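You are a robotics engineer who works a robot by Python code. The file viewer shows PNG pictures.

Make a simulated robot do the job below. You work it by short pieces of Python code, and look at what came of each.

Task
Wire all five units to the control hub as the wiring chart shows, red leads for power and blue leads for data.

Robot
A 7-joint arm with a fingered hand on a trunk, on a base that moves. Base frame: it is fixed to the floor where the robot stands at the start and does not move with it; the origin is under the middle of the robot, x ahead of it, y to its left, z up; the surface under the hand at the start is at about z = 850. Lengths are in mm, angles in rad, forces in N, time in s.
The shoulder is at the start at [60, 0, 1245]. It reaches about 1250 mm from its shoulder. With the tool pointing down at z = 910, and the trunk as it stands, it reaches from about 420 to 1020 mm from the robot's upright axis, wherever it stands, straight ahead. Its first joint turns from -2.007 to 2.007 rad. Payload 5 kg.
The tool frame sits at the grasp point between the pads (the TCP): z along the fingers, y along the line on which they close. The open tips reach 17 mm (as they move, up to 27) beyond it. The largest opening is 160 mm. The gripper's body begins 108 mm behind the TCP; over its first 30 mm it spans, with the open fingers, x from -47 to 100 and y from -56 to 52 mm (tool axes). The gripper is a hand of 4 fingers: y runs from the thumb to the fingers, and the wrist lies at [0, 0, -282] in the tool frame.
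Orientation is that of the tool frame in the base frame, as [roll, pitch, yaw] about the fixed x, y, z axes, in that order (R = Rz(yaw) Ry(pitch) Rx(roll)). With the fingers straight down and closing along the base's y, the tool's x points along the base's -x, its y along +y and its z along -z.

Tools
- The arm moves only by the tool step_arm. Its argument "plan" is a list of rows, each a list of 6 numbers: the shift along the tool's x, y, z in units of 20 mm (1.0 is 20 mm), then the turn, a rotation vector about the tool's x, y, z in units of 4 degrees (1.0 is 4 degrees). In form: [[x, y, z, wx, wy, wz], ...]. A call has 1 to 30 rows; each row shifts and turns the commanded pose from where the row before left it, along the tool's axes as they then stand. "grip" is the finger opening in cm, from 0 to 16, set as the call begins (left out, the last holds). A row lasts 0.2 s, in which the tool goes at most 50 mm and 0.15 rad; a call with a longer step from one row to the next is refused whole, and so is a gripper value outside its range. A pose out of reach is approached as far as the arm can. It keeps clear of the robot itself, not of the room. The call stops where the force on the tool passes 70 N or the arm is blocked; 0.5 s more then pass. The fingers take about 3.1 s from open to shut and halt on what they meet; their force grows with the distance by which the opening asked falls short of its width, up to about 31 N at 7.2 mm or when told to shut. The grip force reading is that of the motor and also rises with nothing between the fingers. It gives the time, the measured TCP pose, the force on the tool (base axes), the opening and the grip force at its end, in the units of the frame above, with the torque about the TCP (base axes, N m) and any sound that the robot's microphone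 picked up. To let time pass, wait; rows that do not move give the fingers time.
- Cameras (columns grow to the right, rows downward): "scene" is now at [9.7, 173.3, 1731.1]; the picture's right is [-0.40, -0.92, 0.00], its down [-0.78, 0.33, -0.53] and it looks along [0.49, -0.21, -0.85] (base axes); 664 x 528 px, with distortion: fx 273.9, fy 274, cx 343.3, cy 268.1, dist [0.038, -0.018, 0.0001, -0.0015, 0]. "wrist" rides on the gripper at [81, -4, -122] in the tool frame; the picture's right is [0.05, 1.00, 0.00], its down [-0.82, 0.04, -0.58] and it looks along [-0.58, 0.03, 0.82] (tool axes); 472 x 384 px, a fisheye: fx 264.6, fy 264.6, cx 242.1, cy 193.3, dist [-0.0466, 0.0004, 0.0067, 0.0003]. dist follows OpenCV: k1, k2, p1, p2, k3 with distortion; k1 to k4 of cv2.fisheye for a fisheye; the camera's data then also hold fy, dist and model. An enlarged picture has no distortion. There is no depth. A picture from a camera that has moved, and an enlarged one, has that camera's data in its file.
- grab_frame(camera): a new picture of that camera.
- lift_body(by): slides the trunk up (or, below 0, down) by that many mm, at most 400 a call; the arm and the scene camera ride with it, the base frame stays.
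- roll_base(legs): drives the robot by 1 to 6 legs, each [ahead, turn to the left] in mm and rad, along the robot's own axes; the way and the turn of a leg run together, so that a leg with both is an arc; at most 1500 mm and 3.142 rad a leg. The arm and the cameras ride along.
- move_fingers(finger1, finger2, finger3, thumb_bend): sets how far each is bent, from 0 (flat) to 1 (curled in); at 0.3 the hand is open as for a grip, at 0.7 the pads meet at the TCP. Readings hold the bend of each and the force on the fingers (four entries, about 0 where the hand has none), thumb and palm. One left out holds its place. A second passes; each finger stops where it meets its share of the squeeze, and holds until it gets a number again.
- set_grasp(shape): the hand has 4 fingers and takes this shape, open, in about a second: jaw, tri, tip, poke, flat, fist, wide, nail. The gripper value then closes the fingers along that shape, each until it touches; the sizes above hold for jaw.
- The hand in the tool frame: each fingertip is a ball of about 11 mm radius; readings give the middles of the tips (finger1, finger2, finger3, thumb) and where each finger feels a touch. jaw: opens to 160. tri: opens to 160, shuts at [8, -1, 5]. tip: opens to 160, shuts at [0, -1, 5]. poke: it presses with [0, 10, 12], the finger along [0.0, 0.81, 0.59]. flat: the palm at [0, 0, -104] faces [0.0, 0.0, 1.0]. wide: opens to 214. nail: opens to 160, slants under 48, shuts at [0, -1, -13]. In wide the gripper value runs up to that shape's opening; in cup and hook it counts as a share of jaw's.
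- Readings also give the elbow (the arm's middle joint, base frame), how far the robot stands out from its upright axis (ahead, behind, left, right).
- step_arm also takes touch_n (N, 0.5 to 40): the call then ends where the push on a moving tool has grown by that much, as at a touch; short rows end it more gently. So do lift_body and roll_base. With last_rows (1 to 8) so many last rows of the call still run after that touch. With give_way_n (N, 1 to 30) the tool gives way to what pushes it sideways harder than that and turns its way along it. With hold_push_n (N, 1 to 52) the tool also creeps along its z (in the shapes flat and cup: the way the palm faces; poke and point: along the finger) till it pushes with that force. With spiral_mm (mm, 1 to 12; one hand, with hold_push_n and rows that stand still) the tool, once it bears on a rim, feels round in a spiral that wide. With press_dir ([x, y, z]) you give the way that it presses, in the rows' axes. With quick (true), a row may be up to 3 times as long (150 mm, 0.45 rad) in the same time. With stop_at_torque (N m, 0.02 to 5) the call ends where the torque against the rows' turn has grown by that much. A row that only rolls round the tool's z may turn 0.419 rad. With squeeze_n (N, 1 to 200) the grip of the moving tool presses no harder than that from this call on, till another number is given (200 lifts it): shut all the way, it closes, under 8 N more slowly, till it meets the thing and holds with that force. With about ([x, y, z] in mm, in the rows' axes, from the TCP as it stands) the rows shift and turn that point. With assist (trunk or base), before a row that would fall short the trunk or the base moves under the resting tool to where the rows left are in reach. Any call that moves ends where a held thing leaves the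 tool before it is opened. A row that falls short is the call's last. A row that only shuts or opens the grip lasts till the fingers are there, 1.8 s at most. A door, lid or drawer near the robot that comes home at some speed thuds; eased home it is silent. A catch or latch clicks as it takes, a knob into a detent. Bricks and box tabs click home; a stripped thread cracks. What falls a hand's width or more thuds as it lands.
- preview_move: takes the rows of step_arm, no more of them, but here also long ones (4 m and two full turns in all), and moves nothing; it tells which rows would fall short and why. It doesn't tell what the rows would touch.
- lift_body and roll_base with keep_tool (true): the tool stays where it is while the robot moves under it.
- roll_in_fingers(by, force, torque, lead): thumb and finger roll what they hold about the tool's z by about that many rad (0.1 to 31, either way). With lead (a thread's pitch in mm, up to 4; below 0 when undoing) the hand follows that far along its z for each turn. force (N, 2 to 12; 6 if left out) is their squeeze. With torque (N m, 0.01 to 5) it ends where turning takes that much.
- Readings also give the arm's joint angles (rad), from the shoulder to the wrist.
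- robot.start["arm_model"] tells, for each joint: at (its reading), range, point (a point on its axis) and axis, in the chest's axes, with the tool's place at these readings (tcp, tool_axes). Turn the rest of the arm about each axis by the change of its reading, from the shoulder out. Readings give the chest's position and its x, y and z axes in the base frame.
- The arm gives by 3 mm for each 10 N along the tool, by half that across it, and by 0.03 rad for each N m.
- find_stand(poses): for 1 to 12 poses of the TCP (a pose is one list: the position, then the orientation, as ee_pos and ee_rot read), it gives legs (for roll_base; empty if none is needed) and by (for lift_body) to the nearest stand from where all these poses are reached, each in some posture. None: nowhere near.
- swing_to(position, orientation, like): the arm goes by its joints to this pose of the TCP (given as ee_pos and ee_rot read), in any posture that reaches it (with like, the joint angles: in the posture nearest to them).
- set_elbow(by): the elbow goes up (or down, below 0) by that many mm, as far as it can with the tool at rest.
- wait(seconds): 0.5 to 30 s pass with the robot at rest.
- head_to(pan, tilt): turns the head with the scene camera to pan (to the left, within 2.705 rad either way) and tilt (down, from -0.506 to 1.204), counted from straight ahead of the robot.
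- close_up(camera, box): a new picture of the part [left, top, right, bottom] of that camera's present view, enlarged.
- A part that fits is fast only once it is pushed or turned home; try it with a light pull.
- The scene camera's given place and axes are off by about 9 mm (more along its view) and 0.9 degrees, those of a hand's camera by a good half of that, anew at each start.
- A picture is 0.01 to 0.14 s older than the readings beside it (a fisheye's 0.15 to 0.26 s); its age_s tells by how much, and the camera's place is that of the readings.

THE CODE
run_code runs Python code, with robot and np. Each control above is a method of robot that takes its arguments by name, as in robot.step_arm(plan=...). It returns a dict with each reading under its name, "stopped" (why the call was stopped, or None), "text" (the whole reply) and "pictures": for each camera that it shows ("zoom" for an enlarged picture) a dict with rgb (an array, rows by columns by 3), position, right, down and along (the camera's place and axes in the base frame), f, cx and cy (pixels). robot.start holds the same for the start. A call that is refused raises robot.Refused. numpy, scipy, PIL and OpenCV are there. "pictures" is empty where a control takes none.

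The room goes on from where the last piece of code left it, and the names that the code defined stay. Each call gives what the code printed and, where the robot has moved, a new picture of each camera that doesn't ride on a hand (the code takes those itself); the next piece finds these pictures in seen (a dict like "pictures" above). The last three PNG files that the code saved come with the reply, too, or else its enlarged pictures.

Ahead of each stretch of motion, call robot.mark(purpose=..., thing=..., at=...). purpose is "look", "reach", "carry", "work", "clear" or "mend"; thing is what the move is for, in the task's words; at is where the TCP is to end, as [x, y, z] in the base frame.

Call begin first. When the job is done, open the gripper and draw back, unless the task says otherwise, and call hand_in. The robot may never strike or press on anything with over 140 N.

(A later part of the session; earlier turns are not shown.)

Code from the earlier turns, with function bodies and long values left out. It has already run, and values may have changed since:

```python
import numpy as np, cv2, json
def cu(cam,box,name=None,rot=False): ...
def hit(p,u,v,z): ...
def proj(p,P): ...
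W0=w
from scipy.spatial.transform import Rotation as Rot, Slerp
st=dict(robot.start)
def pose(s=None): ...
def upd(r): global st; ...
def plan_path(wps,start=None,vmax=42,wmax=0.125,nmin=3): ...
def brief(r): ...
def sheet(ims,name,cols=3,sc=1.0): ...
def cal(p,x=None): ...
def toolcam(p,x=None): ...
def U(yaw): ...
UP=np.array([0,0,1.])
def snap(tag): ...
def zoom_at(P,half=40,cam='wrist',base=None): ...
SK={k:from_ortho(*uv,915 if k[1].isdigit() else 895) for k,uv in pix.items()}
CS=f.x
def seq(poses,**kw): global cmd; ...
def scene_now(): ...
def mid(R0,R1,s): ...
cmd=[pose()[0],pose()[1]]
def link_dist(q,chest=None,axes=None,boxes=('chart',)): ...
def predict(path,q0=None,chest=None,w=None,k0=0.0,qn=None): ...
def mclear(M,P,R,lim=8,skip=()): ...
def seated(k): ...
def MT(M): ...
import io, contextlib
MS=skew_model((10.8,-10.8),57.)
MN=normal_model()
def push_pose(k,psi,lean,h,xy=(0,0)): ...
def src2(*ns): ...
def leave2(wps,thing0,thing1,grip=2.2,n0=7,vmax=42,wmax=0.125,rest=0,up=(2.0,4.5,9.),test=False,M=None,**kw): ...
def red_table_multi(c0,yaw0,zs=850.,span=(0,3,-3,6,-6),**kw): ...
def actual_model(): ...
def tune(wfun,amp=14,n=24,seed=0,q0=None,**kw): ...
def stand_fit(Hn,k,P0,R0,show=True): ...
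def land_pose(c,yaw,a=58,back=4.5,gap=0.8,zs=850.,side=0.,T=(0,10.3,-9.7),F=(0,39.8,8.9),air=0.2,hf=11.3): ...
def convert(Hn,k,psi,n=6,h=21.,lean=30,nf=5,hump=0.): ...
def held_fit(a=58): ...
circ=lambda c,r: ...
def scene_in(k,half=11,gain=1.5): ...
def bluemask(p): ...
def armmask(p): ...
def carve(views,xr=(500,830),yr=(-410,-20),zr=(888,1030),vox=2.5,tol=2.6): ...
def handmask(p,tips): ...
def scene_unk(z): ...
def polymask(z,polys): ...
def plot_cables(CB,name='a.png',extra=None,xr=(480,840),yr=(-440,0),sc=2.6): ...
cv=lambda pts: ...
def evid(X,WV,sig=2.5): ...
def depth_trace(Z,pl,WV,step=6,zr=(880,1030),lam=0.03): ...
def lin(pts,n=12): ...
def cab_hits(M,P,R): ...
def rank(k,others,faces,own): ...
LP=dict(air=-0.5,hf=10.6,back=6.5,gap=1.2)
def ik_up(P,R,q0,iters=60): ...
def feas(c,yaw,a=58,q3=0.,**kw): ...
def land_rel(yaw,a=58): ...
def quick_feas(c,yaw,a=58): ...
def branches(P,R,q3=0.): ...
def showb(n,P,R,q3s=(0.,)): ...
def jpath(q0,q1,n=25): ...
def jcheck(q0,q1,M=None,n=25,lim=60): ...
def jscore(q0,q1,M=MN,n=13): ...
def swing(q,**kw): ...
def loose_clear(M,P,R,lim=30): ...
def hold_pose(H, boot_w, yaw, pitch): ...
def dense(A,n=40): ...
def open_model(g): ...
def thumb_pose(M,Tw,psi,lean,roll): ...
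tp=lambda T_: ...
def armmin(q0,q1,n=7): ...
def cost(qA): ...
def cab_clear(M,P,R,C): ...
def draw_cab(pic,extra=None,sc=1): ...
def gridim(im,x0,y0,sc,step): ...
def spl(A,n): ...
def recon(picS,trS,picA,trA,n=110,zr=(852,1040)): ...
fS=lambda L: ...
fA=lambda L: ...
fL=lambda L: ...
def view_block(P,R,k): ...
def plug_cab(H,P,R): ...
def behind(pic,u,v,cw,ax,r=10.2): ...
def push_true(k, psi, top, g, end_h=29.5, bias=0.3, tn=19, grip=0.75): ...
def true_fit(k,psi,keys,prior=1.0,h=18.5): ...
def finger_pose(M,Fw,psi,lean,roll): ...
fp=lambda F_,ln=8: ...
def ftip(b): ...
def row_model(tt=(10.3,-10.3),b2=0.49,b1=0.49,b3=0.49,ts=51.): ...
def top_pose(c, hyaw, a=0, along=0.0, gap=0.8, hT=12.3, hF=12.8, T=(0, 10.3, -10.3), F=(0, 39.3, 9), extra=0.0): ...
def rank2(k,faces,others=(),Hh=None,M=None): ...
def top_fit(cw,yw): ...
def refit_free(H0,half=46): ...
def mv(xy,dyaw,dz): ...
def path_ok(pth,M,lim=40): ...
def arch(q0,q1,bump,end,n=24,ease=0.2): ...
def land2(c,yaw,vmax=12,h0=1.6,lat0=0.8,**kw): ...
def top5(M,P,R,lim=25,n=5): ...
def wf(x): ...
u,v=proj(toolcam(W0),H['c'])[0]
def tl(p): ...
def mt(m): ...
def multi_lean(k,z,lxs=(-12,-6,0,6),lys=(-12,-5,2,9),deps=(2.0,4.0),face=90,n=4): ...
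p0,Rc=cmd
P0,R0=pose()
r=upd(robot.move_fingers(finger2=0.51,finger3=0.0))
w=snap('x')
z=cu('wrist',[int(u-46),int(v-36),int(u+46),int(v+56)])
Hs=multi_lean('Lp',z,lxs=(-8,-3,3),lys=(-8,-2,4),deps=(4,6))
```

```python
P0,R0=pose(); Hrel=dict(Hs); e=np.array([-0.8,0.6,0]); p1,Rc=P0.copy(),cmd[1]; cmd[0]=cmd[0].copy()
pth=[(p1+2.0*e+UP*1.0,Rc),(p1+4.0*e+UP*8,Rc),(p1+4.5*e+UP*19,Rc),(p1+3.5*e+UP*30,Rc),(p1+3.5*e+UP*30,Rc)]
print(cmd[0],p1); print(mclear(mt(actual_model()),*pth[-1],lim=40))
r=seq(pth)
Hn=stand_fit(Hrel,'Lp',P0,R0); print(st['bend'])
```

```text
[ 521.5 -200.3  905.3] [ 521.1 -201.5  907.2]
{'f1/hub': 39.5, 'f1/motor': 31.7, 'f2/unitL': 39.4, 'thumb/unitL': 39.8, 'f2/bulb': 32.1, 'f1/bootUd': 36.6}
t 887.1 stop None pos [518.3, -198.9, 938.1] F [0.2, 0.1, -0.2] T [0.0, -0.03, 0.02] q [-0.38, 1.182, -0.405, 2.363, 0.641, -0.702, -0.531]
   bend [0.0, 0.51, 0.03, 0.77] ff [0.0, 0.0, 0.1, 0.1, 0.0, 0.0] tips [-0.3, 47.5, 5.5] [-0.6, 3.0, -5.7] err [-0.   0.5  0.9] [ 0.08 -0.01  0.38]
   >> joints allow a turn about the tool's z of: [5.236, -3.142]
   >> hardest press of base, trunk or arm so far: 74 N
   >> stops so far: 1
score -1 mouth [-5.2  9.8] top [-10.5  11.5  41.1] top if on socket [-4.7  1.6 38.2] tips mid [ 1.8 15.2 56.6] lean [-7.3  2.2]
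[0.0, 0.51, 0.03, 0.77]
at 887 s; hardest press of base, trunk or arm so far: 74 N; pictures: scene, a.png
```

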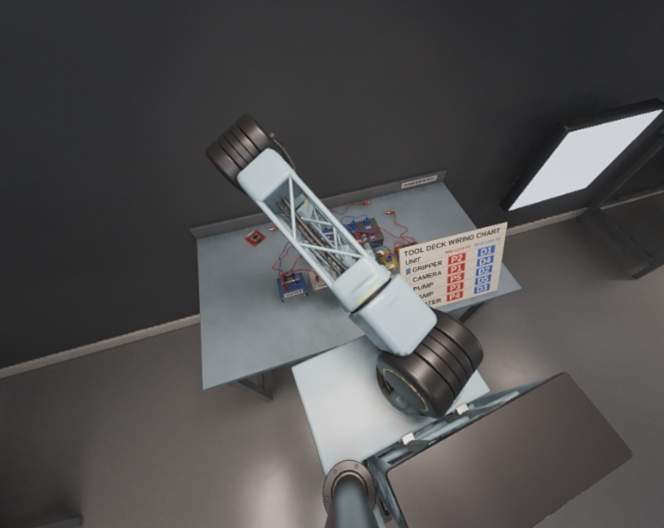

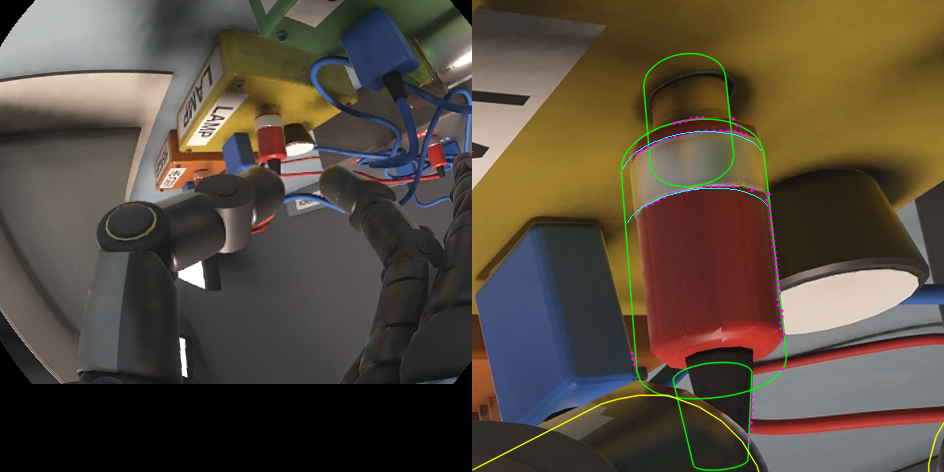

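```python
w=snap('x'); P,R=pose(); uu,vv=proj(toolcam(W0),R.T@(SK['Lp']+20*UP-P))[0]; z=cu('wrist',[int(uu-42),int(vv-42),int(uu+42),int(vv+42)])
Hn=multi_lean('Lp',z,lxs=(-9,-5,-1,3),lys=(-9,-5,-1,3),deps=(4,))
ax=R@Hn['R'][:,0]; top=P+R@(Hn['c']-14*Hn['R'][:,0]); mouth=top+ax*(SK['Lp'][2]-top[2])/ax[2]; print('top',top-SK['Lp'],'mouth',mouth-SK['Lp'])
Hn['top']=top; Hn['top2']=top-(mouth-SK['Lp']); 
sheet([w,Hn['im']],'a.png',2)
for psi in (95,105,115,125,135):
    for lean in (12,20,30):
        Pp,Rp=push_pose('Lp',psi,lean,30); 
        with contextlib.redirect_stdout(io.StringIO()) as f: 
            pth=convert(Hn,'Lp',psi,lean=lean,n=6); pth=pth+[(Pp,Rp)]; qs=predict(pth)
        ld={}
        for q_ in qs:
            for k_,d_ in link_dist(q_,boxes=('chart',)).items(): ld[k_]=min(ld.get(k_,999),d_)
        print(psi,lean,len(pth),'q',qs[-1].round(2),{k_:v_ for k_,v_ in ld.items() if v_<130},mclear(MT(MN),Pp,Rp,lim=30))
```

```text
-23 (3, -9, 4) c [13.3 11.9 34.2] tip-SK [ 0.4  1.5 -4.2] lean [-2.6 -5.1]
-23 (3, -5, 4) c [13.3 11.9 34.3] tip-SK [ 0.4  1.4 -4.2] lean [-2.5 -5. ]
-23 (-1, -1, 4) c [13.3 11.9 34.2] tip-SK [ 0.4  1.5 -4.2] lean [-2.6 -5. ]
-23 (-1, -9, 4) c [13.3 11.9 34.3] tip-SK [ 0.4  1.4 -4.2] lean [-2.6 -5.1]
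top [-1.36 -1.95 34.3 ] mouth [0.17 1.1  0.  ]
95 12 7 q [ 0.08  0.96 -0.24  2.14  0.33 -0.01 -0.63] {'wdrum/chart': 113} {'f1/hub': 7.6, 'f3/hub': 20.0, 'f2/unitL': 15.0, 'thumb/unitL': 13.6, 'f2/bulb': 9.3, 'thumb/bulb': 28.6, 'f2/plugLd': 29.8, 'thumb/plugLd': 23.0, 'f1/plugP4': 17.4, 'f3/plugP4': 28.9, 'f1/bootP4': 23.6}
95 20 7 q [-0.11  1.02 -0.37  2.16  0.48 -0.07 -0.65] {'wdrum/chart': 121} {'f1/hub': 2.8, 'f3/hub': 23.3, 'f2/unitL': 15.0, 'thumb/unitL': 13.3, 'f2/bulb': 9.2, 'thumb/bulb': 28.7, 'f2/plugLd': 29.7, 'thumb/plugLd': 22.9, 'f1/plugP4': 18.0, 'f3/plugP4': 26.3, 'f1/bootP4': 26.0}
95 30 7 q [-0.35  1.12 -0.52  2.17  0.7  -0.1  -0.68] {} {'f1/hub': -3.4, 'f3/hub': 26.6, 'f2/unitL': 15.2, 'thumb/unitL': 13.4, 'f2/bulb': 9.2, 'thumb/bulb': 28.7, 'f2/plugLd': 28.4, 'thumb/plugLd': 21.3, 'f1/plugP4': 18.4, 'f3/plugP4': 23.2, 'f1/bootP4': 29.2, 'f3/bootP4': 27.2}
105 12 7 q [ 0.12  0.96 -0.21  2.16  0.18 -0.07 -0.67] {'wdrum/chart': 109} {'f1/hub': 8.0, 'f3/hub': 20.0, 'f2/unitL': 15.0, 'thumb/unitL': 13.6, 'f2/bulb': 11.3, 'thumb/bulb': 27.6, 'thumb/plugLd': 20.5, 'f3/plugP4': 12.1, 'f3/bootP4': 17.4}
105 20 7 q [-0.07  1.   -0.33  2.2   0.32 -0.16 -0.68] {'wdrum/chart': 112} {'f1/hub': 3.5, 'f3/hub': 23.3, 'f2/unitL': 15.0, 'thumb/unitL': 13.3, 'f2/bulb': 11.2, 'thumb/bulb': 27.6, 'thumb/plugLd': 20.5, 'f3/plugP4': 11.9, 'f3/bootP4': 16.4}
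105 30 7 q [-0.27  1.09 -0.44  2.22  0.52 -0.26 -0.69] {'wdrum/chart': 128} {'f1/hub': -1.9, 'f3/hub': 26.6, 'f1/motor': 22.9, 'f2/unitL': 15.2, 'thumb/unitL': 13.4, 'f2/bulb': 10.2, 'thumb/bulb': 27.6, 'thumb/plugLd': 18.8, 'thumb/bootLd': 29.2, 'f3/plugP4': 13.0, 'f3/bootP4': 16.0}
115 12 7 q [ 0.14  0.95 -0.2   2.18  0.03 -0.11 -0.71] {'fore/chart': 123, 'wdrum/chart': 106} {'f1/hub': 15.6, 'f3/hub': 20.0, 'f1/motor': 25.9, 'f2/unitL': 15.0, 'thumb/unitL': 13.6, 'f2/bulb': 13.4, 'thumb/bulb': 26.3, 'thumb/plugLd': 18.1, 'thumb/bootLd': 27.6, 'f3/plugP4': 12.9, 'f3/bootP4': 16.7}
115 20 7 q [-0.03  0.99 -0.31  2.23  0.15 -0.25 -0.71] {'fore/chart': 129, 'wdrum/chart': 103} {'f1/hub': 13.1, 'f3/hub': 23.3, 'f1/motor': 20.8, 'f2/unitL': 15.0, 'thumb/unitL': 13.3, 'f2/bulb': 12.5, 'thumb/bulb': 26.3, 'thumb/plugLd': 18.2, 'thumb/bootLd': 27.7, 'f3/plugP4': 15.4, 'f3/bootP4': 18.6}
115 30 7 q [-0.22  1.08 -0.41  2.26  0.34 -0.39 -0.71] {'wdrum/chart': 113} {'f1/hub': 10.7, 'f3/hub': 26.6, 'f1/motor': 13.9, 'f2/unitL': 15.2, 'thumb/unitL': 13.4, 'f2/bulb': 11.1, 'thumb/bulb': 26.4, 'thumb/plugLd': 17.2, 'thumb/bootLd': 27.4, 'f3/plugP4': 18.9, 'f3/bootP4': 21.6}
125 12 7 q [ 0.16  0.95 -0.19  2.2  -0.12 -0.16 -0.75] {'fore/chart': 115, 'wdrum/chart': 104} {'f3/hub': 20.0, 'f1/motor': 13.9, 'f2/unitL': 15.0, 'thumb/unitL': 13.6, 'f2/bulb': 15.6, 'thumb/bulb': 24.7, 'thumb/plugLd': 15.8, 'thumb/bootLd': 24.5, 'f3/plugP4': 24.6, 'f3/bootP4': 29.6}
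125 20 7 q [-0.01  0.99 -0.31  2.25 -0.01 -0.33 -0.74] {'fore/chart': 117, 'wdrum/chart': 95} {'f1/hub': 29.1, 'f3/hub': 23.3, 'f1/unitU': 28.8, 'f1/motor': 9.5, 'f2/unitL': 15.0, 'thumb/unitL': 13.3, 'f2/bulb': 14.2, 'thumb/bulb': 24.8, 'thumb/plugLd': 15.9, 'thumb/bootLd': 25.4, 'f3/plugP4': 28.3}
125 30 7 q [-0.19  1.08 -0.4   2.3   0.17 -0.51 -0.73] {'wdrum/chart': 98} {'f1/hub': 28.0, 'f3/hub': 26.8, 'f1/unitU': 22.7, 'f1/motor': 3.6, 'f2/unitL': 15.2, 'thumb/unitL': 13.4, 'f2/bulb': 12.7, 'thumb/bulb': 24.8, 'thumb/plugLd': 16.0, 'f1/bootUd': 24.2, 'thumb/bootLd': 25.5}
135 12 8 q [ 0.18  0.95 -0.19  2.21 -0.27 -0.2  -0.79] {'fore/chart': 108, 'wdrum/chart': 102} {'f3/hub': 21.7, 'f1/motor': 3.9, 'f2/unitL': 15.0, 'thumb/unitL': 13.6, 'f2/bulb': 17.7, 'thumb/bulb': 23.0, 'thumb/plugLd': 13.6, 'thumb/bootLd': 21.0}
135 20 7 q [ 0.01  1.   -0.32  2.27 -0.17 -0.4  -0.77] {'fore/chart': 104, 'wdrum/chart': 87} {'f3/hub': 25.8, 'f1/unitU': 27.2, 'f1/motor': -0.8, 'f2/unitL': 15.0, 'thumb/unitL': 13.3, 'f2/bulb': 16.2, 'thumb/bulb': 23.0, 'f1/plugUd': 29.0, 'thumb/plugLd': 13.9, 'f1/bootUd': 24.2, 'thumb/bootLd': 22.5}
135 30 7 q [-0.16  1.09 -0.42  2.33  0.   -0.62 -0.76] {'fore/chart': 114, 'wdrum/chart': 84} {'f1/unitU': 21.0, 'f1/motor': -7.0, 'f2/unitL': 15.2, 'thumb/unitL': 13.4, 'f2/bulb': 14.8, 'thumb/bulb': 22.4, 'f1/plugUd': 21.6, 'thumb/plugLd': 14.0, 'f1/bootUd': 16.8, 'thumb/bootLd': 23.4}
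at 887 s; hardest press of base, trunk or arm so far: 74 N; pictures: a.png
```

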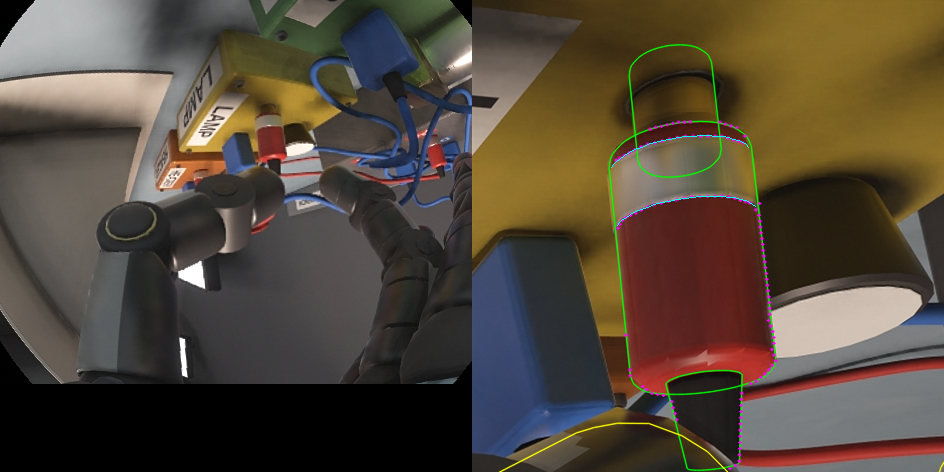

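```python
PSI=115; LEAN=27
pth=convert(Hn,'Lp',PSI,lean=LEAN,n=6,h=21); qs=path_ok(pth,MN,lim=20)
robot.mark(purpose='reach',thing='red lead, plug in the lamp power socket, to push it home',at=pth[-1][0].round().tolist())
r=seq(pth+[pth[-1]]*2,grip=2.0)
top,g,Hq=true_fit('Lp',PSI,['Up']); print(st['bend'],st['fingertips'])
```

```text
6 rows, turn per row 0.07
arm axis distances {'wdrum/chart': (122, '4/6')} end q [-0.17  0.99 -0.4   2.28  0.27 -0.33 -0.72] elbow [ 496.   60. 1634.]
  max dq 0.07 max step 6 mm 0.07 rad {}
t 889.2 stop None pos [541.4, -208.0, 945.5] F [-0.19, 0.44, -0.14] T [0.0, -0.01, 0.01] q [-0.176, 0.997, -0.407, 2.281, 0.262, -0.321, -0.714]
   bend [0.02, 0.65, 0.03, 0.65] ff [0.0, 0.0, 0.1, 0.1, 0.0, 0.0] tips [0.3, 19.8, 6.3] [-0.2, -22.8, 4.5] err [ 2.23 -0.57 -0.56] [-0.01  0.2   0.19]
   >> joints allow a turn about the tool's z of: [5.585, -4.189]
   >> hardest press of base, trunk or arm so far: 74 N
   >> stops so far: 1
true-read [-1.7  0.3  0.5] inl 73 top [-0.4 -4.9 31.5] mouth [ 0.1 -1.1] lean [-0.8 -6.9] tips [-0.8 -3.6 54.2]
[0.02, 0.65, 0.03, 0.65] [[29.1, 123.0, -13.3], [0.3, 19.8, 6.3], [-29.8, 122.2, -11.7], [-0.2, -22.8, 4.5]]
at 889 s; hardest press of base, trunk or arm so far: 74 N; pictures: scene, a.png
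```

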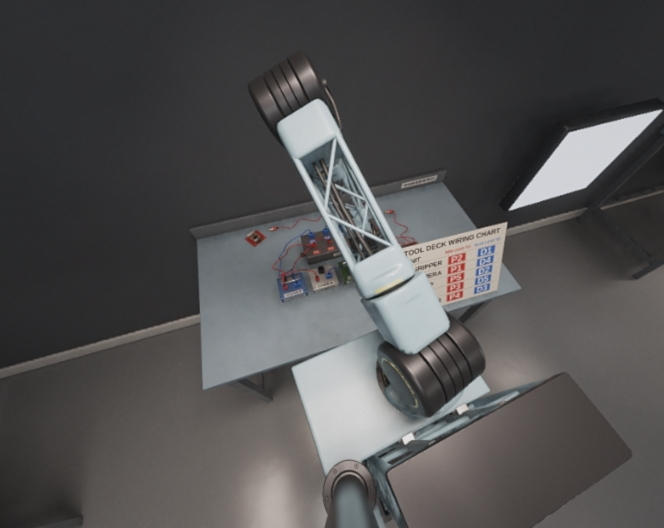

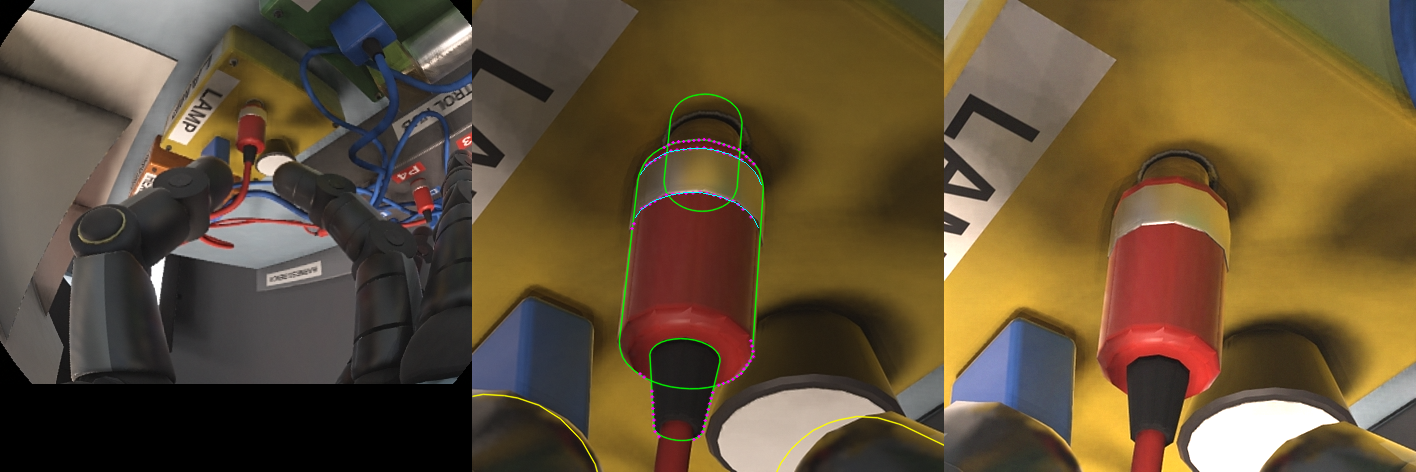

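```python
d=np.array([-1.0,-3.2,42.3])-g; p0,Rc=cmd; print(d)
r=seq([(p0+d*[1,1,0.4],Rc),(p0+d*[1,1,0.8],Rc),(p0+d,Rc),(p0+d,Rc)])
top,g,Hq=true_fit('Lp',PSI,['Up']); print(st['finger forces'])
```

```text
[ -0.22   0.39 -11.88]
t 890.1 stop None pos [541.0, -209.0, 933.6] F [0.6, 0.5, -0.6] T [0.0, 0.01, -0.02] q [-0.171, 1.021, -0.398, 2.271, 0.265, -0.333, -0.707]
   bend [0.02, 0.65, 0.01, 0.65] ff [0.0, 0.0, 0.0, 0.1, 0.0, 0.0] tips [0.3, 19.8, 6.3] [-0.2, -22.8, 4.5] err [ 2.05 -1.96 -0.59] [-0.01  0.2   0.19]
   >> joints allow a turn about the tool's z of: [5.585, -4.189]
   >> hardest press of base, trunk or arm so far: 74 N
   >> stops so far: 1
true-read [-1.9  1.   0.9] inl 74 top [-0.7 -5.7 30.5] mouth [-0.2 -2. ] lean [-0.9 -6.8] tips [-1.3 -4.  42.6]
[0.0, 0.0, 0.0, 0.1, 0.0, 0.0]
at 890 s; hardest press of base, trunk or arm so far: 74 N; pictures: scene, a.png
```

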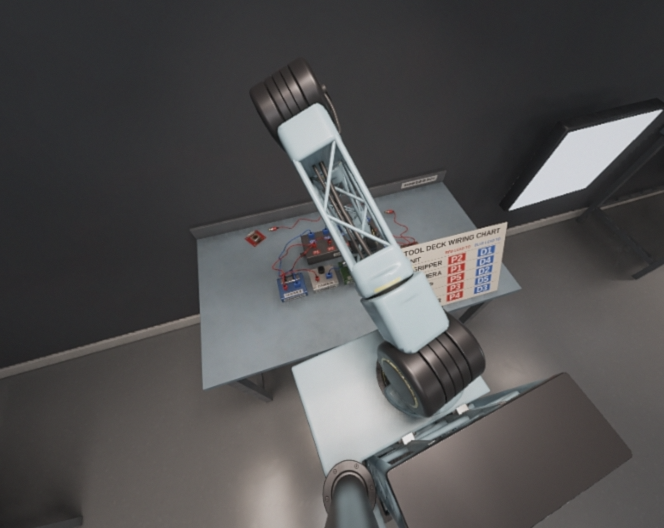

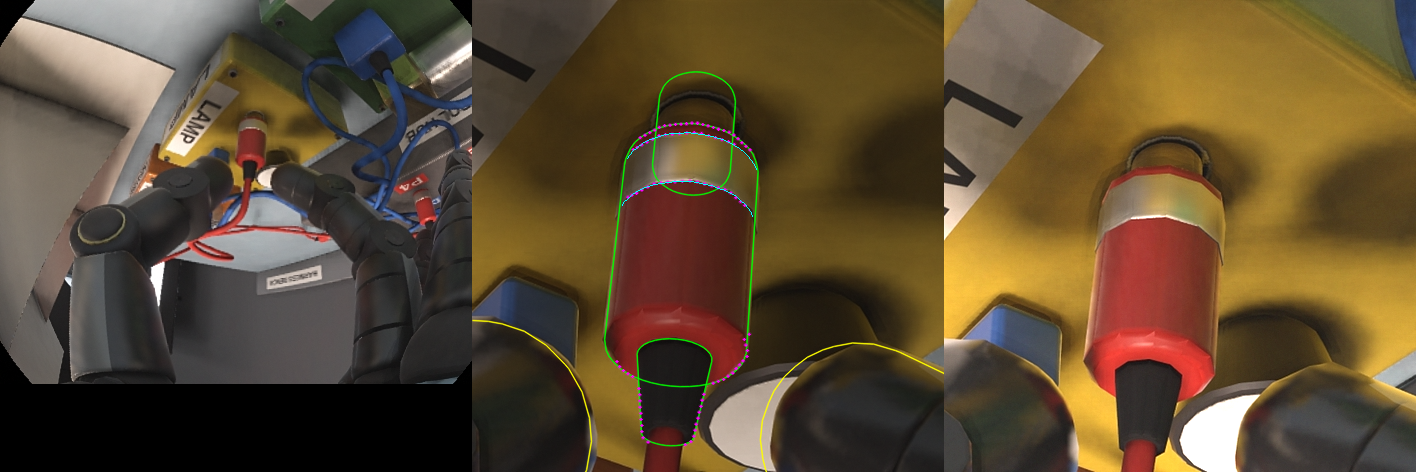

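```python
p0,Rc=cmd
robot.mark(purpose='work',thing='red lead, push the plug home in the lamp power socket',at=(p0-13*UP).round().tolist())
dl=np.array([0.5,2.6,0])
r=seq([(p0+dl*0.3,Rc)]*3+[(p0+dl*min(1,0.3+0.2*i)-UP*1.7*i,Rc) for i in range(1,9)],grip=0.0,squeeze_n=13,touch_n=23)
print(r['text'][-400:])
top,g,Hq=true_fit('Lp',PSI,['Up'],h=14)
```

```text
t 893.4 stop None pos [540.9, -205.4, 927.5] F [0.3, 0.2, 17.9] T [-0.02, -0.12, -0.01] q [-0.175, 1.042, -0.391, 2.264, 0.272, -0.349, -0.698]
   bend [0.25, 0.7, 0.27, 0.69] ff [0.0, 17.8, 0.1, 0.0, 14.7, 0.0] tips [0.3, 10.6, 6.6] [0.0, -12.9, 3.4] err [ 1.45 -0.96  6.91] [-0.09 -0.19  0.12]
   >> touch: [-, [1.4, 4.2, 9.6], -, [0.2, -4.8, 5.9]]
   >> joints allow a turn about the tool's z of: [5.585, -4.189]
   >> heard: snap
   >> hardest press of base, trunk or arm so far: 74 N
   >> stops so far: 1
low a turn about the tool's z of: [5.585, -4.189]
trunk travel left (down, up): [-751.0, 239.0]
robot x, y, heading: [3.1, 0.3, -0.002]
stands out: [656.0, 310.0, 350.0, 350.0]
chest position: [-0.9, -0.3, 1394.7]
chest axes: [[1.0, 0.0, 0.0006], [0.0, 1.0, -0.0004], [-0.0006, 0.0004, 1.0]]
head pan, tilt: [-0.407, 1.011]
heard: snap
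hardest press of base, trunk or arm so far: 74 N
stops so far: 1
true-read [-0.9 -0.2 -0.5] inl 42 top [ 1.1 -2.3 26.9] mouth [ 0.2 -1.7] lean [ 1.9 -1.3] tips [-0.2 -1.1 35.4]
at 894 s; hardest press of base, trunk or arm so far: 74 N; pictures: scene, a.png
```

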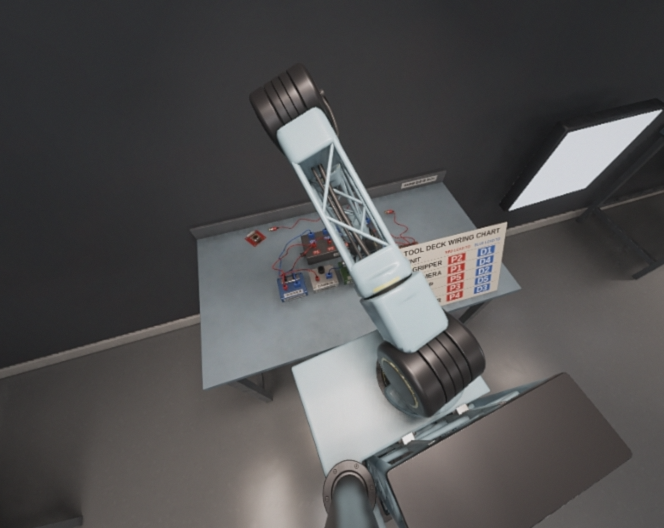

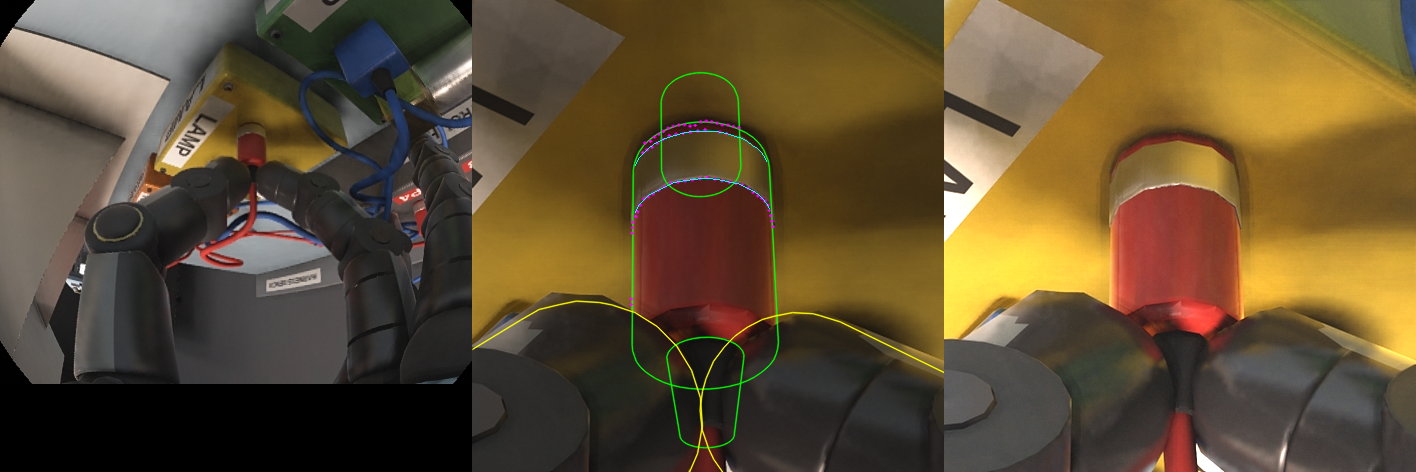

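```python
seated('Lp'); s=scene_now()
z1=zoom_at(np.array([760,-420,858.]),45,cam='scene',base=s)
w=snap('x')
sheet([z1],'a.png',1)
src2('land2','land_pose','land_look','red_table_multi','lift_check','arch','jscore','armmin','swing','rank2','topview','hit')
print(LP)
```

```text
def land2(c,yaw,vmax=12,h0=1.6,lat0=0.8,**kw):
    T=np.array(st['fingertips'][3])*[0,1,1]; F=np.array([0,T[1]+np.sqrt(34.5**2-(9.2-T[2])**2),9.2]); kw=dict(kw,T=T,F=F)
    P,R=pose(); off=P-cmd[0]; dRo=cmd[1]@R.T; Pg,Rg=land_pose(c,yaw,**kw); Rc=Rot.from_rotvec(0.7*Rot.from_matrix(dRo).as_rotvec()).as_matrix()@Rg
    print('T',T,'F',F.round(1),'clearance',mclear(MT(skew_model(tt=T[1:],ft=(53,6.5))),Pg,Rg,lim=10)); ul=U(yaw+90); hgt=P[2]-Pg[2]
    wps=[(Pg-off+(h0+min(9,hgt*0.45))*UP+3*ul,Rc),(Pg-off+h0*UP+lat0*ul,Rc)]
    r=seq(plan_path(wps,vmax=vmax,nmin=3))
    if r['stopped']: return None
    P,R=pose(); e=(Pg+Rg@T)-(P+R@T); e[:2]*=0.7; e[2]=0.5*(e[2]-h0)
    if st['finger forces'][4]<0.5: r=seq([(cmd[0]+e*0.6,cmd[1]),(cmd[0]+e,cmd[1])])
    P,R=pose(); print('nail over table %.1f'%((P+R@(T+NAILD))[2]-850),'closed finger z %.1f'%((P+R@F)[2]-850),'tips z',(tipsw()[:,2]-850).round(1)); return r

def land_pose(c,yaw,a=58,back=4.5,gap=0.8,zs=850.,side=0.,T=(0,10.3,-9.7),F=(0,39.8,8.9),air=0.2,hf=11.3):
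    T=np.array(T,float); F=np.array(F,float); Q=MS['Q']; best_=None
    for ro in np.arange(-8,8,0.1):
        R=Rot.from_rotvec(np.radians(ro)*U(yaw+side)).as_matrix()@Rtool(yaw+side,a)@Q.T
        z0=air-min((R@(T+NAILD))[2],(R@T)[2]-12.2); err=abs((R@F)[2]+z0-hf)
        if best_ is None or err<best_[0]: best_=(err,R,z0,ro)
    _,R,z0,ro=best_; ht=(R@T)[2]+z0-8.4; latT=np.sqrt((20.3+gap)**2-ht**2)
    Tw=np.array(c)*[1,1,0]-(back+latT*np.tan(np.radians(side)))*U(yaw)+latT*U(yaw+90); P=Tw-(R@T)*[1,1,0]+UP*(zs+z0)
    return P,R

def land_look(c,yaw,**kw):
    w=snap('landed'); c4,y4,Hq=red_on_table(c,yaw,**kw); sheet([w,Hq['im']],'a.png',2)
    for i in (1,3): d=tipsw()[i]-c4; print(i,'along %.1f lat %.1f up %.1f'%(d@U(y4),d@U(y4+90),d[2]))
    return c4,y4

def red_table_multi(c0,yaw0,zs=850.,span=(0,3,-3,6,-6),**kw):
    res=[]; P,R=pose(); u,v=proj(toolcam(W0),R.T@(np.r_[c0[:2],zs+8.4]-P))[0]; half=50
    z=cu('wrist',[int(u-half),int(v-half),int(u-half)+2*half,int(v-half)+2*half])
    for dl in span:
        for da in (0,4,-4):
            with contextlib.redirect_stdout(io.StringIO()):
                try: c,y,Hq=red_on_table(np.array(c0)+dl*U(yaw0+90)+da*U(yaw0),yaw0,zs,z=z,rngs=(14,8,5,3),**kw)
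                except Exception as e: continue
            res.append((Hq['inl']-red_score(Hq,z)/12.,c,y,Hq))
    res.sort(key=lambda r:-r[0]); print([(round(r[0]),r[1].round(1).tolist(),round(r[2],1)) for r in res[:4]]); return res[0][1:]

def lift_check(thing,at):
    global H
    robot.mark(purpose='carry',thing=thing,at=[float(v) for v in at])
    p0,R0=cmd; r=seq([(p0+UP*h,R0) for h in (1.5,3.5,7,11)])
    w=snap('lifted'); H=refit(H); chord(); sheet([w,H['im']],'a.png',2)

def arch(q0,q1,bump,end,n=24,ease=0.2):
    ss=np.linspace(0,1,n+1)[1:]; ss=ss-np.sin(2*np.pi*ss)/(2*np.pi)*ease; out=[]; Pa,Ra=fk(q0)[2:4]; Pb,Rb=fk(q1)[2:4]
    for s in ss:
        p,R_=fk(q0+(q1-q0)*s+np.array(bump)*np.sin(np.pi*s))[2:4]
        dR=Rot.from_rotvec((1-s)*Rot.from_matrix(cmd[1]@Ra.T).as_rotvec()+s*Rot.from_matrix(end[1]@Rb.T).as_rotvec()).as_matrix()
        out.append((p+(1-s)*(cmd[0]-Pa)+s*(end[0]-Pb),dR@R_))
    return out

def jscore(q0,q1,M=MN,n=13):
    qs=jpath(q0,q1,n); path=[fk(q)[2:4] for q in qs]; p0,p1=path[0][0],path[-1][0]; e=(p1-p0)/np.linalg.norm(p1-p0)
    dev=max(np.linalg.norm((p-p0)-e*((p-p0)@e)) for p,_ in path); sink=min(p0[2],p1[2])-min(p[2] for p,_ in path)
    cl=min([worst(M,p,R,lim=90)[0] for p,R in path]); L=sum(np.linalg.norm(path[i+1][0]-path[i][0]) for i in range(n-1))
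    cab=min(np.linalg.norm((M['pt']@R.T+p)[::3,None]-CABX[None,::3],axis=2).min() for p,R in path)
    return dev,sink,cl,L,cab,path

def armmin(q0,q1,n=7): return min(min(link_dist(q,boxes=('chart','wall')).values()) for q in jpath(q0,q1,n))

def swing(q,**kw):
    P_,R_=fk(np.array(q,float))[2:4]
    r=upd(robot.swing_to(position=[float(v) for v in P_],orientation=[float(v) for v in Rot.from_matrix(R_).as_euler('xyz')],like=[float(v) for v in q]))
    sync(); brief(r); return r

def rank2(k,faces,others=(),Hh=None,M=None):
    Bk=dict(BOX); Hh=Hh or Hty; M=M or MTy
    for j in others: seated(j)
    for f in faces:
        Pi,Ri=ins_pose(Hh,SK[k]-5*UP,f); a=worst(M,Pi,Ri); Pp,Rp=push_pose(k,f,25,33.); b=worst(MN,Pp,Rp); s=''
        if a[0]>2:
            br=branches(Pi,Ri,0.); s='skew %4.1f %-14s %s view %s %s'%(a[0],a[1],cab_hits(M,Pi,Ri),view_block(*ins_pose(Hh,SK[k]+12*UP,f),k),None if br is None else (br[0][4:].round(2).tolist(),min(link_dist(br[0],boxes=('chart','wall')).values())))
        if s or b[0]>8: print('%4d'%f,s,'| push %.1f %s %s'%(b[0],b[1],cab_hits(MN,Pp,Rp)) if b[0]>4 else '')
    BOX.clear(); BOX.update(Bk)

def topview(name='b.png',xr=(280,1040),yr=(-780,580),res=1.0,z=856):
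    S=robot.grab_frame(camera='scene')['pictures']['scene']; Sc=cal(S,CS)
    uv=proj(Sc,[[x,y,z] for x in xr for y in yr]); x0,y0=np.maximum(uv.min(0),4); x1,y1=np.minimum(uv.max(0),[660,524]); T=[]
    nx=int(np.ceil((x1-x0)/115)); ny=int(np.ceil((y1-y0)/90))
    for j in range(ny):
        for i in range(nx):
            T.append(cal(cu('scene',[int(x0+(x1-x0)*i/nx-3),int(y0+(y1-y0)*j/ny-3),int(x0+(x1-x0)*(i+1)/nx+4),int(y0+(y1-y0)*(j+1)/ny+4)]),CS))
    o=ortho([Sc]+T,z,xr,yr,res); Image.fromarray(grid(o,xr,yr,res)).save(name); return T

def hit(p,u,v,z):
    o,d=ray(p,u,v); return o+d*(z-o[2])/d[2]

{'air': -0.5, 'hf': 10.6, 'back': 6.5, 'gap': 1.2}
at 894 s; hardest press of base, trunk or arm so far: 74 N; pictures: a.png
```

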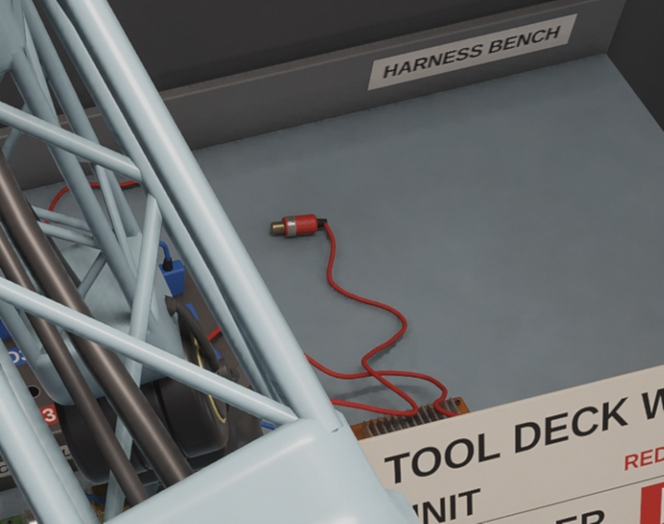

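```python
zc=cal(z1,CS) if 0 else z1
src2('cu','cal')
a_=hit(cal(z1,CS),285,227,858.4); b_=hit(cal(z1,CS),316,223,858.4); t_=hit(cal(z1,CS),272,229,858.4)
c=(a_+b_)/2; yaw=np.degrees(np.arctan2(*(t_-b_)[[1,0]])); print(c,yaw,np.linalg.norm(a_-b_))
for sd in (0,7,-5):
    Pg,Rg=land_pose(c,yaw,**dict(LP,side=sd,back=6,air=-0.2)); print(sd,Pg,mclear(MT(MS),Pg,Rg,lim=25)); showb(Pg,Rg)
rank2('P3',range(30,130,10))
```

```text
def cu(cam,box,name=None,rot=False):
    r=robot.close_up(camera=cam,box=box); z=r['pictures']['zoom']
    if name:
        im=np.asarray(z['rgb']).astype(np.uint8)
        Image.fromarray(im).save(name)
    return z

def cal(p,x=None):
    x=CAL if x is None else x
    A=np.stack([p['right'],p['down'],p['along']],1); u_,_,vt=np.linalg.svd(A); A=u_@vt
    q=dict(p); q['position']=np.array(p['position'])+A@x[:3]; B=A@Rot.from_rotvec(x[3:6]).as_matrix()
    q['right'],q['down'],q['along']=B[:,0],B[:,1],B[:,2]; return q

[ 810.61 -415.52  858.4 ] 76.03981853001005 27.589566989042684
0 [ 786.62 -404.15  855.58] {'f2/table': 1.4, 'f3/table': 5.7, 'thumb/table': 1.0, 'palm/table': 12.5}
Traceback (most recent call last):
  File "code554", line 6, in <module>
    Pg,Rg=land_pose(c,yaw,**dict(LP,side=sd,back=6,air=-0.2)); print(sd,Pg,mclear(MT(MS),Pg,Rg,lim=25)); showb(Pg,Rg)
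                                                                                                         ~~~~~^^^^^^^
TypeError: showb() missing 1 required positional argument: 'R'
at 894 s; hardest press of base, trunk or arm so far: 74 N; pictures: none, as the robot has not moved
```

```python
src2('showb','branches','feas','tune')
q0=np.array(st['joint angles']); print(q0)
for sd in (0,7,-5):
    Pg,Rg=land_pose(c,yaw,**dict(LP,side=sd,back=6,air=-0.2)); showb('side %d'%sd,Pg,Rg)
rank2('P3',range(30,130,10))
```

```text
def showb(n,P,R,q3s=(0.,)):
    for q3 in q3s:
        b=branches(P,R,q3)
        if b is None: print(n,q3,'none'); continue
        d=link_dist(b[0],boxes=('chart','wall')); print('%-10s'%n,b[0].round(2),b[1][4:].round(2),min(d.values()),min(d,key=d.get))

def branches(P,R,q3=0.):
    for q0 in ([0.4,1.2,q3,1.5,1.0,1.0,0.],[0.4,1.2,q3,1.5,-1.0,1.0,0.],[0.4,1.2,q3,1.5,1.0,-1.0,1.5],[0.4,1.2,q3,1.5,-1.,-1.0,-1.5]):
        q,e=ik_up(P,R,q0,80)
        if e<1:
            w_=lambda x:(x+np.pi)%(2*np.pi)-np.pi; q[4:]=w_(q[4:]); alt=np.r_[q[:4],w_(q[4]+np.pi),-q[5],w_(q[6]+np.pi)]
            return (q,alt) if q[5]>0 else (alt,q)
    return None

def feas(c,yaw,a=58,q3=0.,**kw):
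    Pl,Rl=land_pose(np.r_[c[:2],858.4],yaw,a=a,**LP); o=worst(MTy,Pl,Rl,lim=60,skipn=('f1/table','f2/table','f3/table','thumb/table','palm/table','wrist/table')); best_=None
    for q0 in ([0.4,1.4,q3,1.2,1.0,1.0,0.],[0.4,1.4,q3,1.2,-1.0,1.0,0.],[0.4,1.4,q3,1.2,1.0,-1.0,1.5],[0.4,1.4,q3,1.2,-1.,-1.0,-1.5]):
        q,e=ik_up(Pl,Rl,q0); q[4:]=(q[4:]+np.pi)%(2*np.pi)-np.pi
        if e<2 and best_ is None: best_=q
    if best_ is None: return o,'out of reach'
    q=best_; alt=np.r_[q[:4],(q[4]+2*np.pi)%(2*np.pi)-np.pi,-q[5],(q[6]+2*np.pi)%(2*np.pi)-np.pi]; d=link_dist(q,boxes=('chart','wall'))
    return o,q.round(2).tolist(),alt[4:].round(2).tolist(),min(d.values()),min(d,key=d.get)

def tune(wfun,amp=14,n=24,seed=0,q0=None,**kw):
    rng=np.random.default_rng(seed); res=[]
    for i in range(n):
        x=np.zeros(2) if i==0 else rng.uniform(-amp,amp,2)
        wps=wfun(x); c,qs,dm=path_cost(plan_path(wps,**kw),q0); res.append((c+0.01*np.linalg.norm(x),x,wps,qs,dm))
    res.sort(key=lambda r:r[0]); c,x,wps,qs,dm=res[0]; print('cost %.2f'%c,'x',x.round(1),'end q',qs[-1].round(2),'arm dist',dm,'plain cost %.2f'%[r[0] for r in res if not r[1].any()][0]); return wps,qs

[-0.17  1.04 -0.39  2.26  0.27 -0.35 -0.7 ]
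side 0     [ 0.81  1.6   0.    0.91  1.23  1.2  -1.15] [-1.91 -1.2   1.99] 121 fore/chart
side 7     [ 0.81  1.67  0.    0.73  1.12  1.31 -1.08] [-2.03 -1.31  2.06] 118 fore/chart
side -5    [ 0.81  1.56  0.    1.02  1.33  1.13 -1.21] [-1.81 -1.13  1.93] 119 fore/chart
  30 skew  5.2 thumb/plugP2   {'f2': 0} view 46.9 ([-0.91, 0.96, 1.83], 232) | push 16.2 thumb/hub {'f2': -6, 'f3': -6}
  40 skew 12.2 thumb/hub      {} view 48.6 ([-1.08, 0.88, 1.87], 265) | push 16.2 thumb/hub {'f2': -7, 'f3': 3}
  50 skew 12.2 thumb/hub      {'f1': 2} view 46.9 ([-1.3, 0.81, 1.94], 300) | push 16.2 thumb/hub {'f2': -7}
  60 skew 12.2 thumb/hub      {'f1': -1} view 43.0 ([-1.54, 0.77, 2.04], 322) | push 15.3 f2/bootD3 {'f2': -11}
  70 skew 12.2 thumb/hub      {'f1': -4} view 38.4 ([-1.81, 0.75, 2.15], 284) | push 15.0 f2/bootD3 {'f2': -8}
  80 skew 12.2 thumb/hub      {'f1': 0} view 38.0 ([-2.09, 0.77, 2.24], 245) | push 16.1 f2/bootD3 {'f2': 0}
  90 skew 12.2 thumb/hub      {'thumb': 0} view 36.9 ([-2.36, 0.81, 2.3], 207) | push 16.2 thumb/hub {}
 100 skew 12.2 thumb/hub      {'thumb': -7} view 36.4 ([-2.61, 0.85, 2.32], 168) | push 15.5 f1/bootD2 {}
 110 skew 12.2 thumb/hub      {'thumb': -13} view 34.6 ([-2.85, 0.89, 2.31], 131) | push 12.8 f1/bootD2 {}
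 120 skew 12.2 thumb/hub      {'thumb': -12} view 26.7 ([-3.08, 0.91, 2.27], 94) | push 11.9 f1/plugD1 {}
at 894 s; hardest press of base, trunk or arm so far: 74 N; pictures: none, as the robot has not moved
```

```python
Pl,Rl=land_pose(c,yaw,**dict(LP,side=2,back=6,air=-0.2)); Ph=Pl+32*UP+10*U(yaw+90)
p0,R0=cmd[0].copy(),cmd[1]
def wf(x):
    Rm=Rot.from_rotvec(np.radians(x[0])*U(0)+np.radians(x[1])*U(90)).as_matrix()@mid(R0,Rl,0.45)
    return [(p0+np.array([4,0,62.]),R0),(np.array([655,-290,1045.]),Rm),(Ph+np.array([-8,10,70.]),mid(R0,Rl,0.93)),(Ph,Rl)]
wps,qs=tune(wf)
path,qs=leave2(wps,'','',test=True)
print(np.array(qs)[::2].round(2))
print([cab_hits(MN,p,R_) for p,R_ in path[::2]])
```

```text
cost 4.16 x [ 1.2 12.2] end q [ 1.05  1.59  0.48  0.99  0.66  1.01 -1.  ] arm dist 95 plain cost 6.89
21 every row is in reach
arm axis distances {'wdrum/chart': (109, '1/21'), 'fore/chart': (95, '21/21')} end q [ 1.05  1.59  0.48  0.99  0.66  1.01 -1.  ] elbow [ 324. -423. 1347.]
   min|q6| 0.02 elbow z min 1346 {'f1/hub': (13.2, '1/21'), 'f2/bulb': (12.5, '1/21'), 'f2/plugLp': (-6.4, '1/21'), 'thumb/plugLp': (-4.8, '1/21'), 'f2/bootLp': (-2.9, '1/21'), 'thumb/bootLp': (-1.3, '1/21')}
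[[-0.17  1.05 -0.39  2.26  0.27 -0.35 -0.7 ]
 [-0.18  1.03 -0.39  2.27  0.27 -0.34 -0.7 ]
 [-0.19  0.92 -0.43  2.3   0.25 -0.26 -0.72]
 [ 0.1   0.8  -0.26  2.18  0.16 -0.02 -0.73]
 [ 0.4   0.78 -0.05  2.01  0.17  0.24 -0.78]
 [ 0.59  0.83  0.08  1.82  0.26  0.51 -0.82]
 [ 0.78  0.94  0.22  1.68  0.38  0.62 -0.9 ]
 [ 0.92  1.09  0.33  1.53  0.48  0.7  -0.98]
 [ 1.02  1.26  0.42  1.36  0.57  0.81 -1.01]
 [ 1.06  1.45  0.48  1.15  0.64  0.93 -1.01]
 [ 1.05  1.59  0.48  0.99  0.66  1.01 -1.  ]]
[{'f2': -5, 'f3': -1}, {'f2': -3}, {}, {}, {}, {}, {}, {}, {}, {}, {}]
at 894 s; hardest press of base, trunk or arm so far: 74 N; pictures: scene
```

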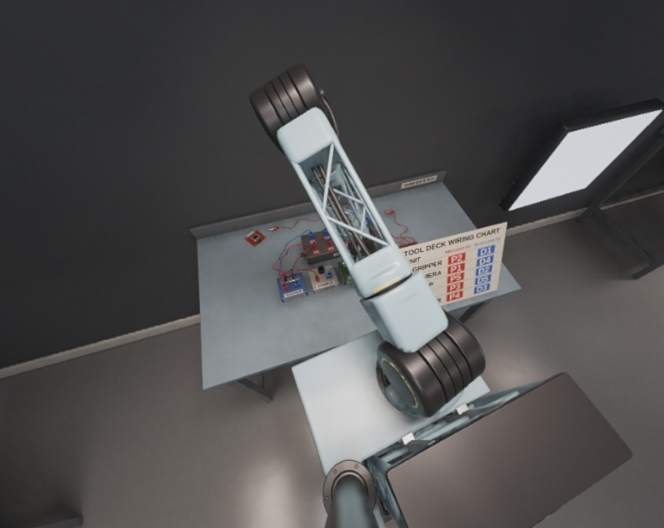

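```python
for sd in (2,7,10):
  Pl,Rl=land_pose(c,yaw,**dict(LP,side=sd,back=6,air=-0.2)); Ph=Pl+32*UP+10*U(yaw+90)
  best=[]
  for mp in ([655,-290,1045.],[700,-270,1040.],[680,-330,1100.],[740,-300,1060.]):
    for x in ((0,0),(0,12),(10,12),(-10,12),(0,22),(12,0),(-12,0)):
      for fr in (0.3,0.45,0.65):
        Rm=Rot.from_rotvec(np.radians(x[0])*U(0)+np.radians(x[1])*U(90)).as_matrix()@mid(R0,Rl,fr)
        wp=[(p0+np.array([4,0,62.]),R0),(np.array(mp),Rm),(Ph+np.array([-8,10,70.]),mid(R0,Rl,0.93)),(Ph,Rl)]
        pth=plan_path(wp); qs=predict(pth+[(Pl,Rl)]); dq=np.abs(np.diff(np.array(qs),axis=0)).max()
        if dq>0.25: continue
        best.append((min(link_dist(qs[-1],boxes=('chart',)).values()),dq,len(pth),mp,x,fr,qs[-1].round(2)))
  best.sort(key=lambda b:-b[0]); 
  for b in best[:3]: print(sd,b)
```

```text
2 (104, np.float64(0.2077760544749736), 20, [680, -330, 1100.0], (0, 22), 0.3, array([ 0.91,  1.63,  0.23,  0.87,  0.95,  1.13, -1.08]))
2 (103, np.float64(0.20577536911066446), 20, [740, -300, 1060.0], (0, 22), 0.3, array([ 0.91,  1.63,  0.23,  0.87,  0.94,  1.13, -1.08]))
2 (101, np.float64(0.2254338649387878), 19, [700, -270, 1040.0], (0, 22), 0.3, array([ 0.92,  1.63,  0.25,  0.87,  0.92,  1.12, -1.07]))
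7 (104, np.float64(0.2093573291223082), 20, [680, -330, 1100.0], (0, 22), 0.3, array([ 0.89,  1.68,  0.2 ,  0.73,  0.89,  1.24, -1.03]))
7 (104, np.float64(0.20678319672522755), 20, [740, -300, 1060.0], (0, 22), 0.3, array([ 0.89,  1.68,  0.2 ,  0.73,  0.89,  1.24, -1.03]))
7 (103, np.float64(0.22535877119976194), 19, [700, -270, 1040.0], (0, 22), 0.3, array([ 0.89,  1.68,  0.22,  0.73,  0.87,  1.23, -1.03]))
10 (101, np.float64(0.2212616076642186), 19, [680, -330, 1100.0], (0, 22), 0.3, array([ 0.87,  1.72,  0.19,  0.63,  0.86,  1.31, -1.  ]))
10 (101, np.float64(0.20735586564439906), 20, [740, -300, 1060.0], (0, 22), 0.3, array([ 0.87,  1.72,  0.19,  0.63,  0.86,  1.31, -1.  ]))
10 (100, np.float64(0.22516619791181042), 19, [700, -270, 1040.0], (0, 22), 0.3, array([ 0.88,  1.72,  0.21,  0.63,  0.84,  1.31, -1.  ]))
at 894 s; hardest press of base, trunk or arm so far: 74 N; pictures: none, as the robot has not moved
```

```python
Pl,Rl=land_pose(c,yaw,**dict(LP,side=2,back=6,air=-0.2)); Ph=Pl+32*UP+10*U(yaw+90)
Rm=Rot.from_rotvec(np.radians(22)*U(90)).as_matrix()@mid(R0,Rl,0.3)
wps=[(p0+np.array([4,0,62.]),R0),(np.array([700,-310,1075.]),Rm),(Ph+np.array([-8,10,70.]),mid(R0,Rl,0.93)),(Ph,Rl)]
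path,qs=leave2(wps,'','',test=True)
if min(min(link_dist(q_,boxes=('chart',)).values()) for q_ in qs)>=92:
    r=leave2(wps,'red lead, plug seated in the lamp power socket','red lead from the lamp, its free plug',at=Pl,grip=2.6)
    r=upd(robot.move_fingers(finger1=0,finger3=0,thumb_bend=0.82,finger2=0.485)); brief(r)
    w=snap('hover'); c2,y2,Hq=red_table_multi(c,yaw); sheet([w,Hq['im']],'a.png',2)
```

```text
22 every row is in reach
arm axis distances {'wdrum/chart': (109, '1/22'), 'fore/chart': (117, '22/22')} end q [ 0.94  1.55  0.24  0.99  0.94  1.1  -1.1 ] elbow [ 363. -397. 1365.]
   min|q6| 0.04 elbow z min 1364 {'f1/hub': (13.2, '1/22'), 'f2/bulb': (12.5, '1/22'), 'f2/plugLp': (-6.4, '1/22'), 'thumb/plugLp': (-4.8, '1/22'), 'f2/bootLp': (-2.9, '1/22'), 'thumb/bootLp': (-1.3, '1/22')}
t 896.1 stop None pos [608.0, -247.3, 1019.5] F [1.0, -0.6, -0.3] T [0.04, -0.02, -0.02] q [-0.009, 0.833, -0.386, 2.056, 0.183, 0.18, -0.754]
   bend [0.02, 0.64, 0.02, 0.63] ff [0.1, 0.1, 0.0, 0.0, 0.0, 0.0] tips [-0.6, 24.7, 6.1] [0.0, -25.7, 4.4] err [ 1.3  -0.21 -0.43] [0.12 0.03 0.07]
   >> joints allow a turn about the tool's z of: [4.712, -3.491]
   >> hardest press of base, trunk or arm so far: 74 N
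   >> stops so far: 1
t 900.1 stop None pos [779.6, -403.2, 886.7] F [0.5, -0.2, 0.1] T [0.0, 0.02, -0.02] q [0.937, 1.552, 0.248, 0.977, 0.932, 1.103, -1.089]
   bend [0.02, 0.64, 0.02, 0.63] ff [0.0, 0.0, 0.0, 0.0, 0.1, 0.0] tips [-0.6, 24.7, 6.1] [0.0, -25.7, 4.4] err [ 3.29 -0.67 -0.88] [0.01 0.37 0.16]
   >> joints allow a turn about the tool's z of: [4.189, -2.443]
   >> hardest press of base, trunk or arm so far: 74 N
   >> stops so far: 1
t 901.4 stop None pos [779.5, -403.1, 886.6] F [-0.15, -0.01, 0.19] T [-0.02, -0.04, -0.02] q [0.937, 1.552, 0.248, 0.977, 0.932, 1.103, -1.089]
   bend [0.01, 0.48, 0.0, 0.81] ff [0.0, 0.0, 0.0, 0.1, 0.0, 0.0] tips [0.4, 53.9, 6.2] [0.0, 10.7, -11.2] err [ 3.19 -0.57 -0.98] [0.01 0.37 0.16]
   >> hardest press of base, trunk or arm so far: 74 N
   >> stops so far: 1
[(63, [813.0, -415.6, 857.9], np.float64(72.8)), (62, [813.1, -415.6, 857.9], np.float64(72.9)), (61, [814.0, -415.3, 856.6], np.float64(73.0)), (29, [811.3, -417.3, 859.5], np.float64(73.3))]
at 901 s; hardest press of base, trunk or arm so far: 74 N; pictures: scene, a.png
```

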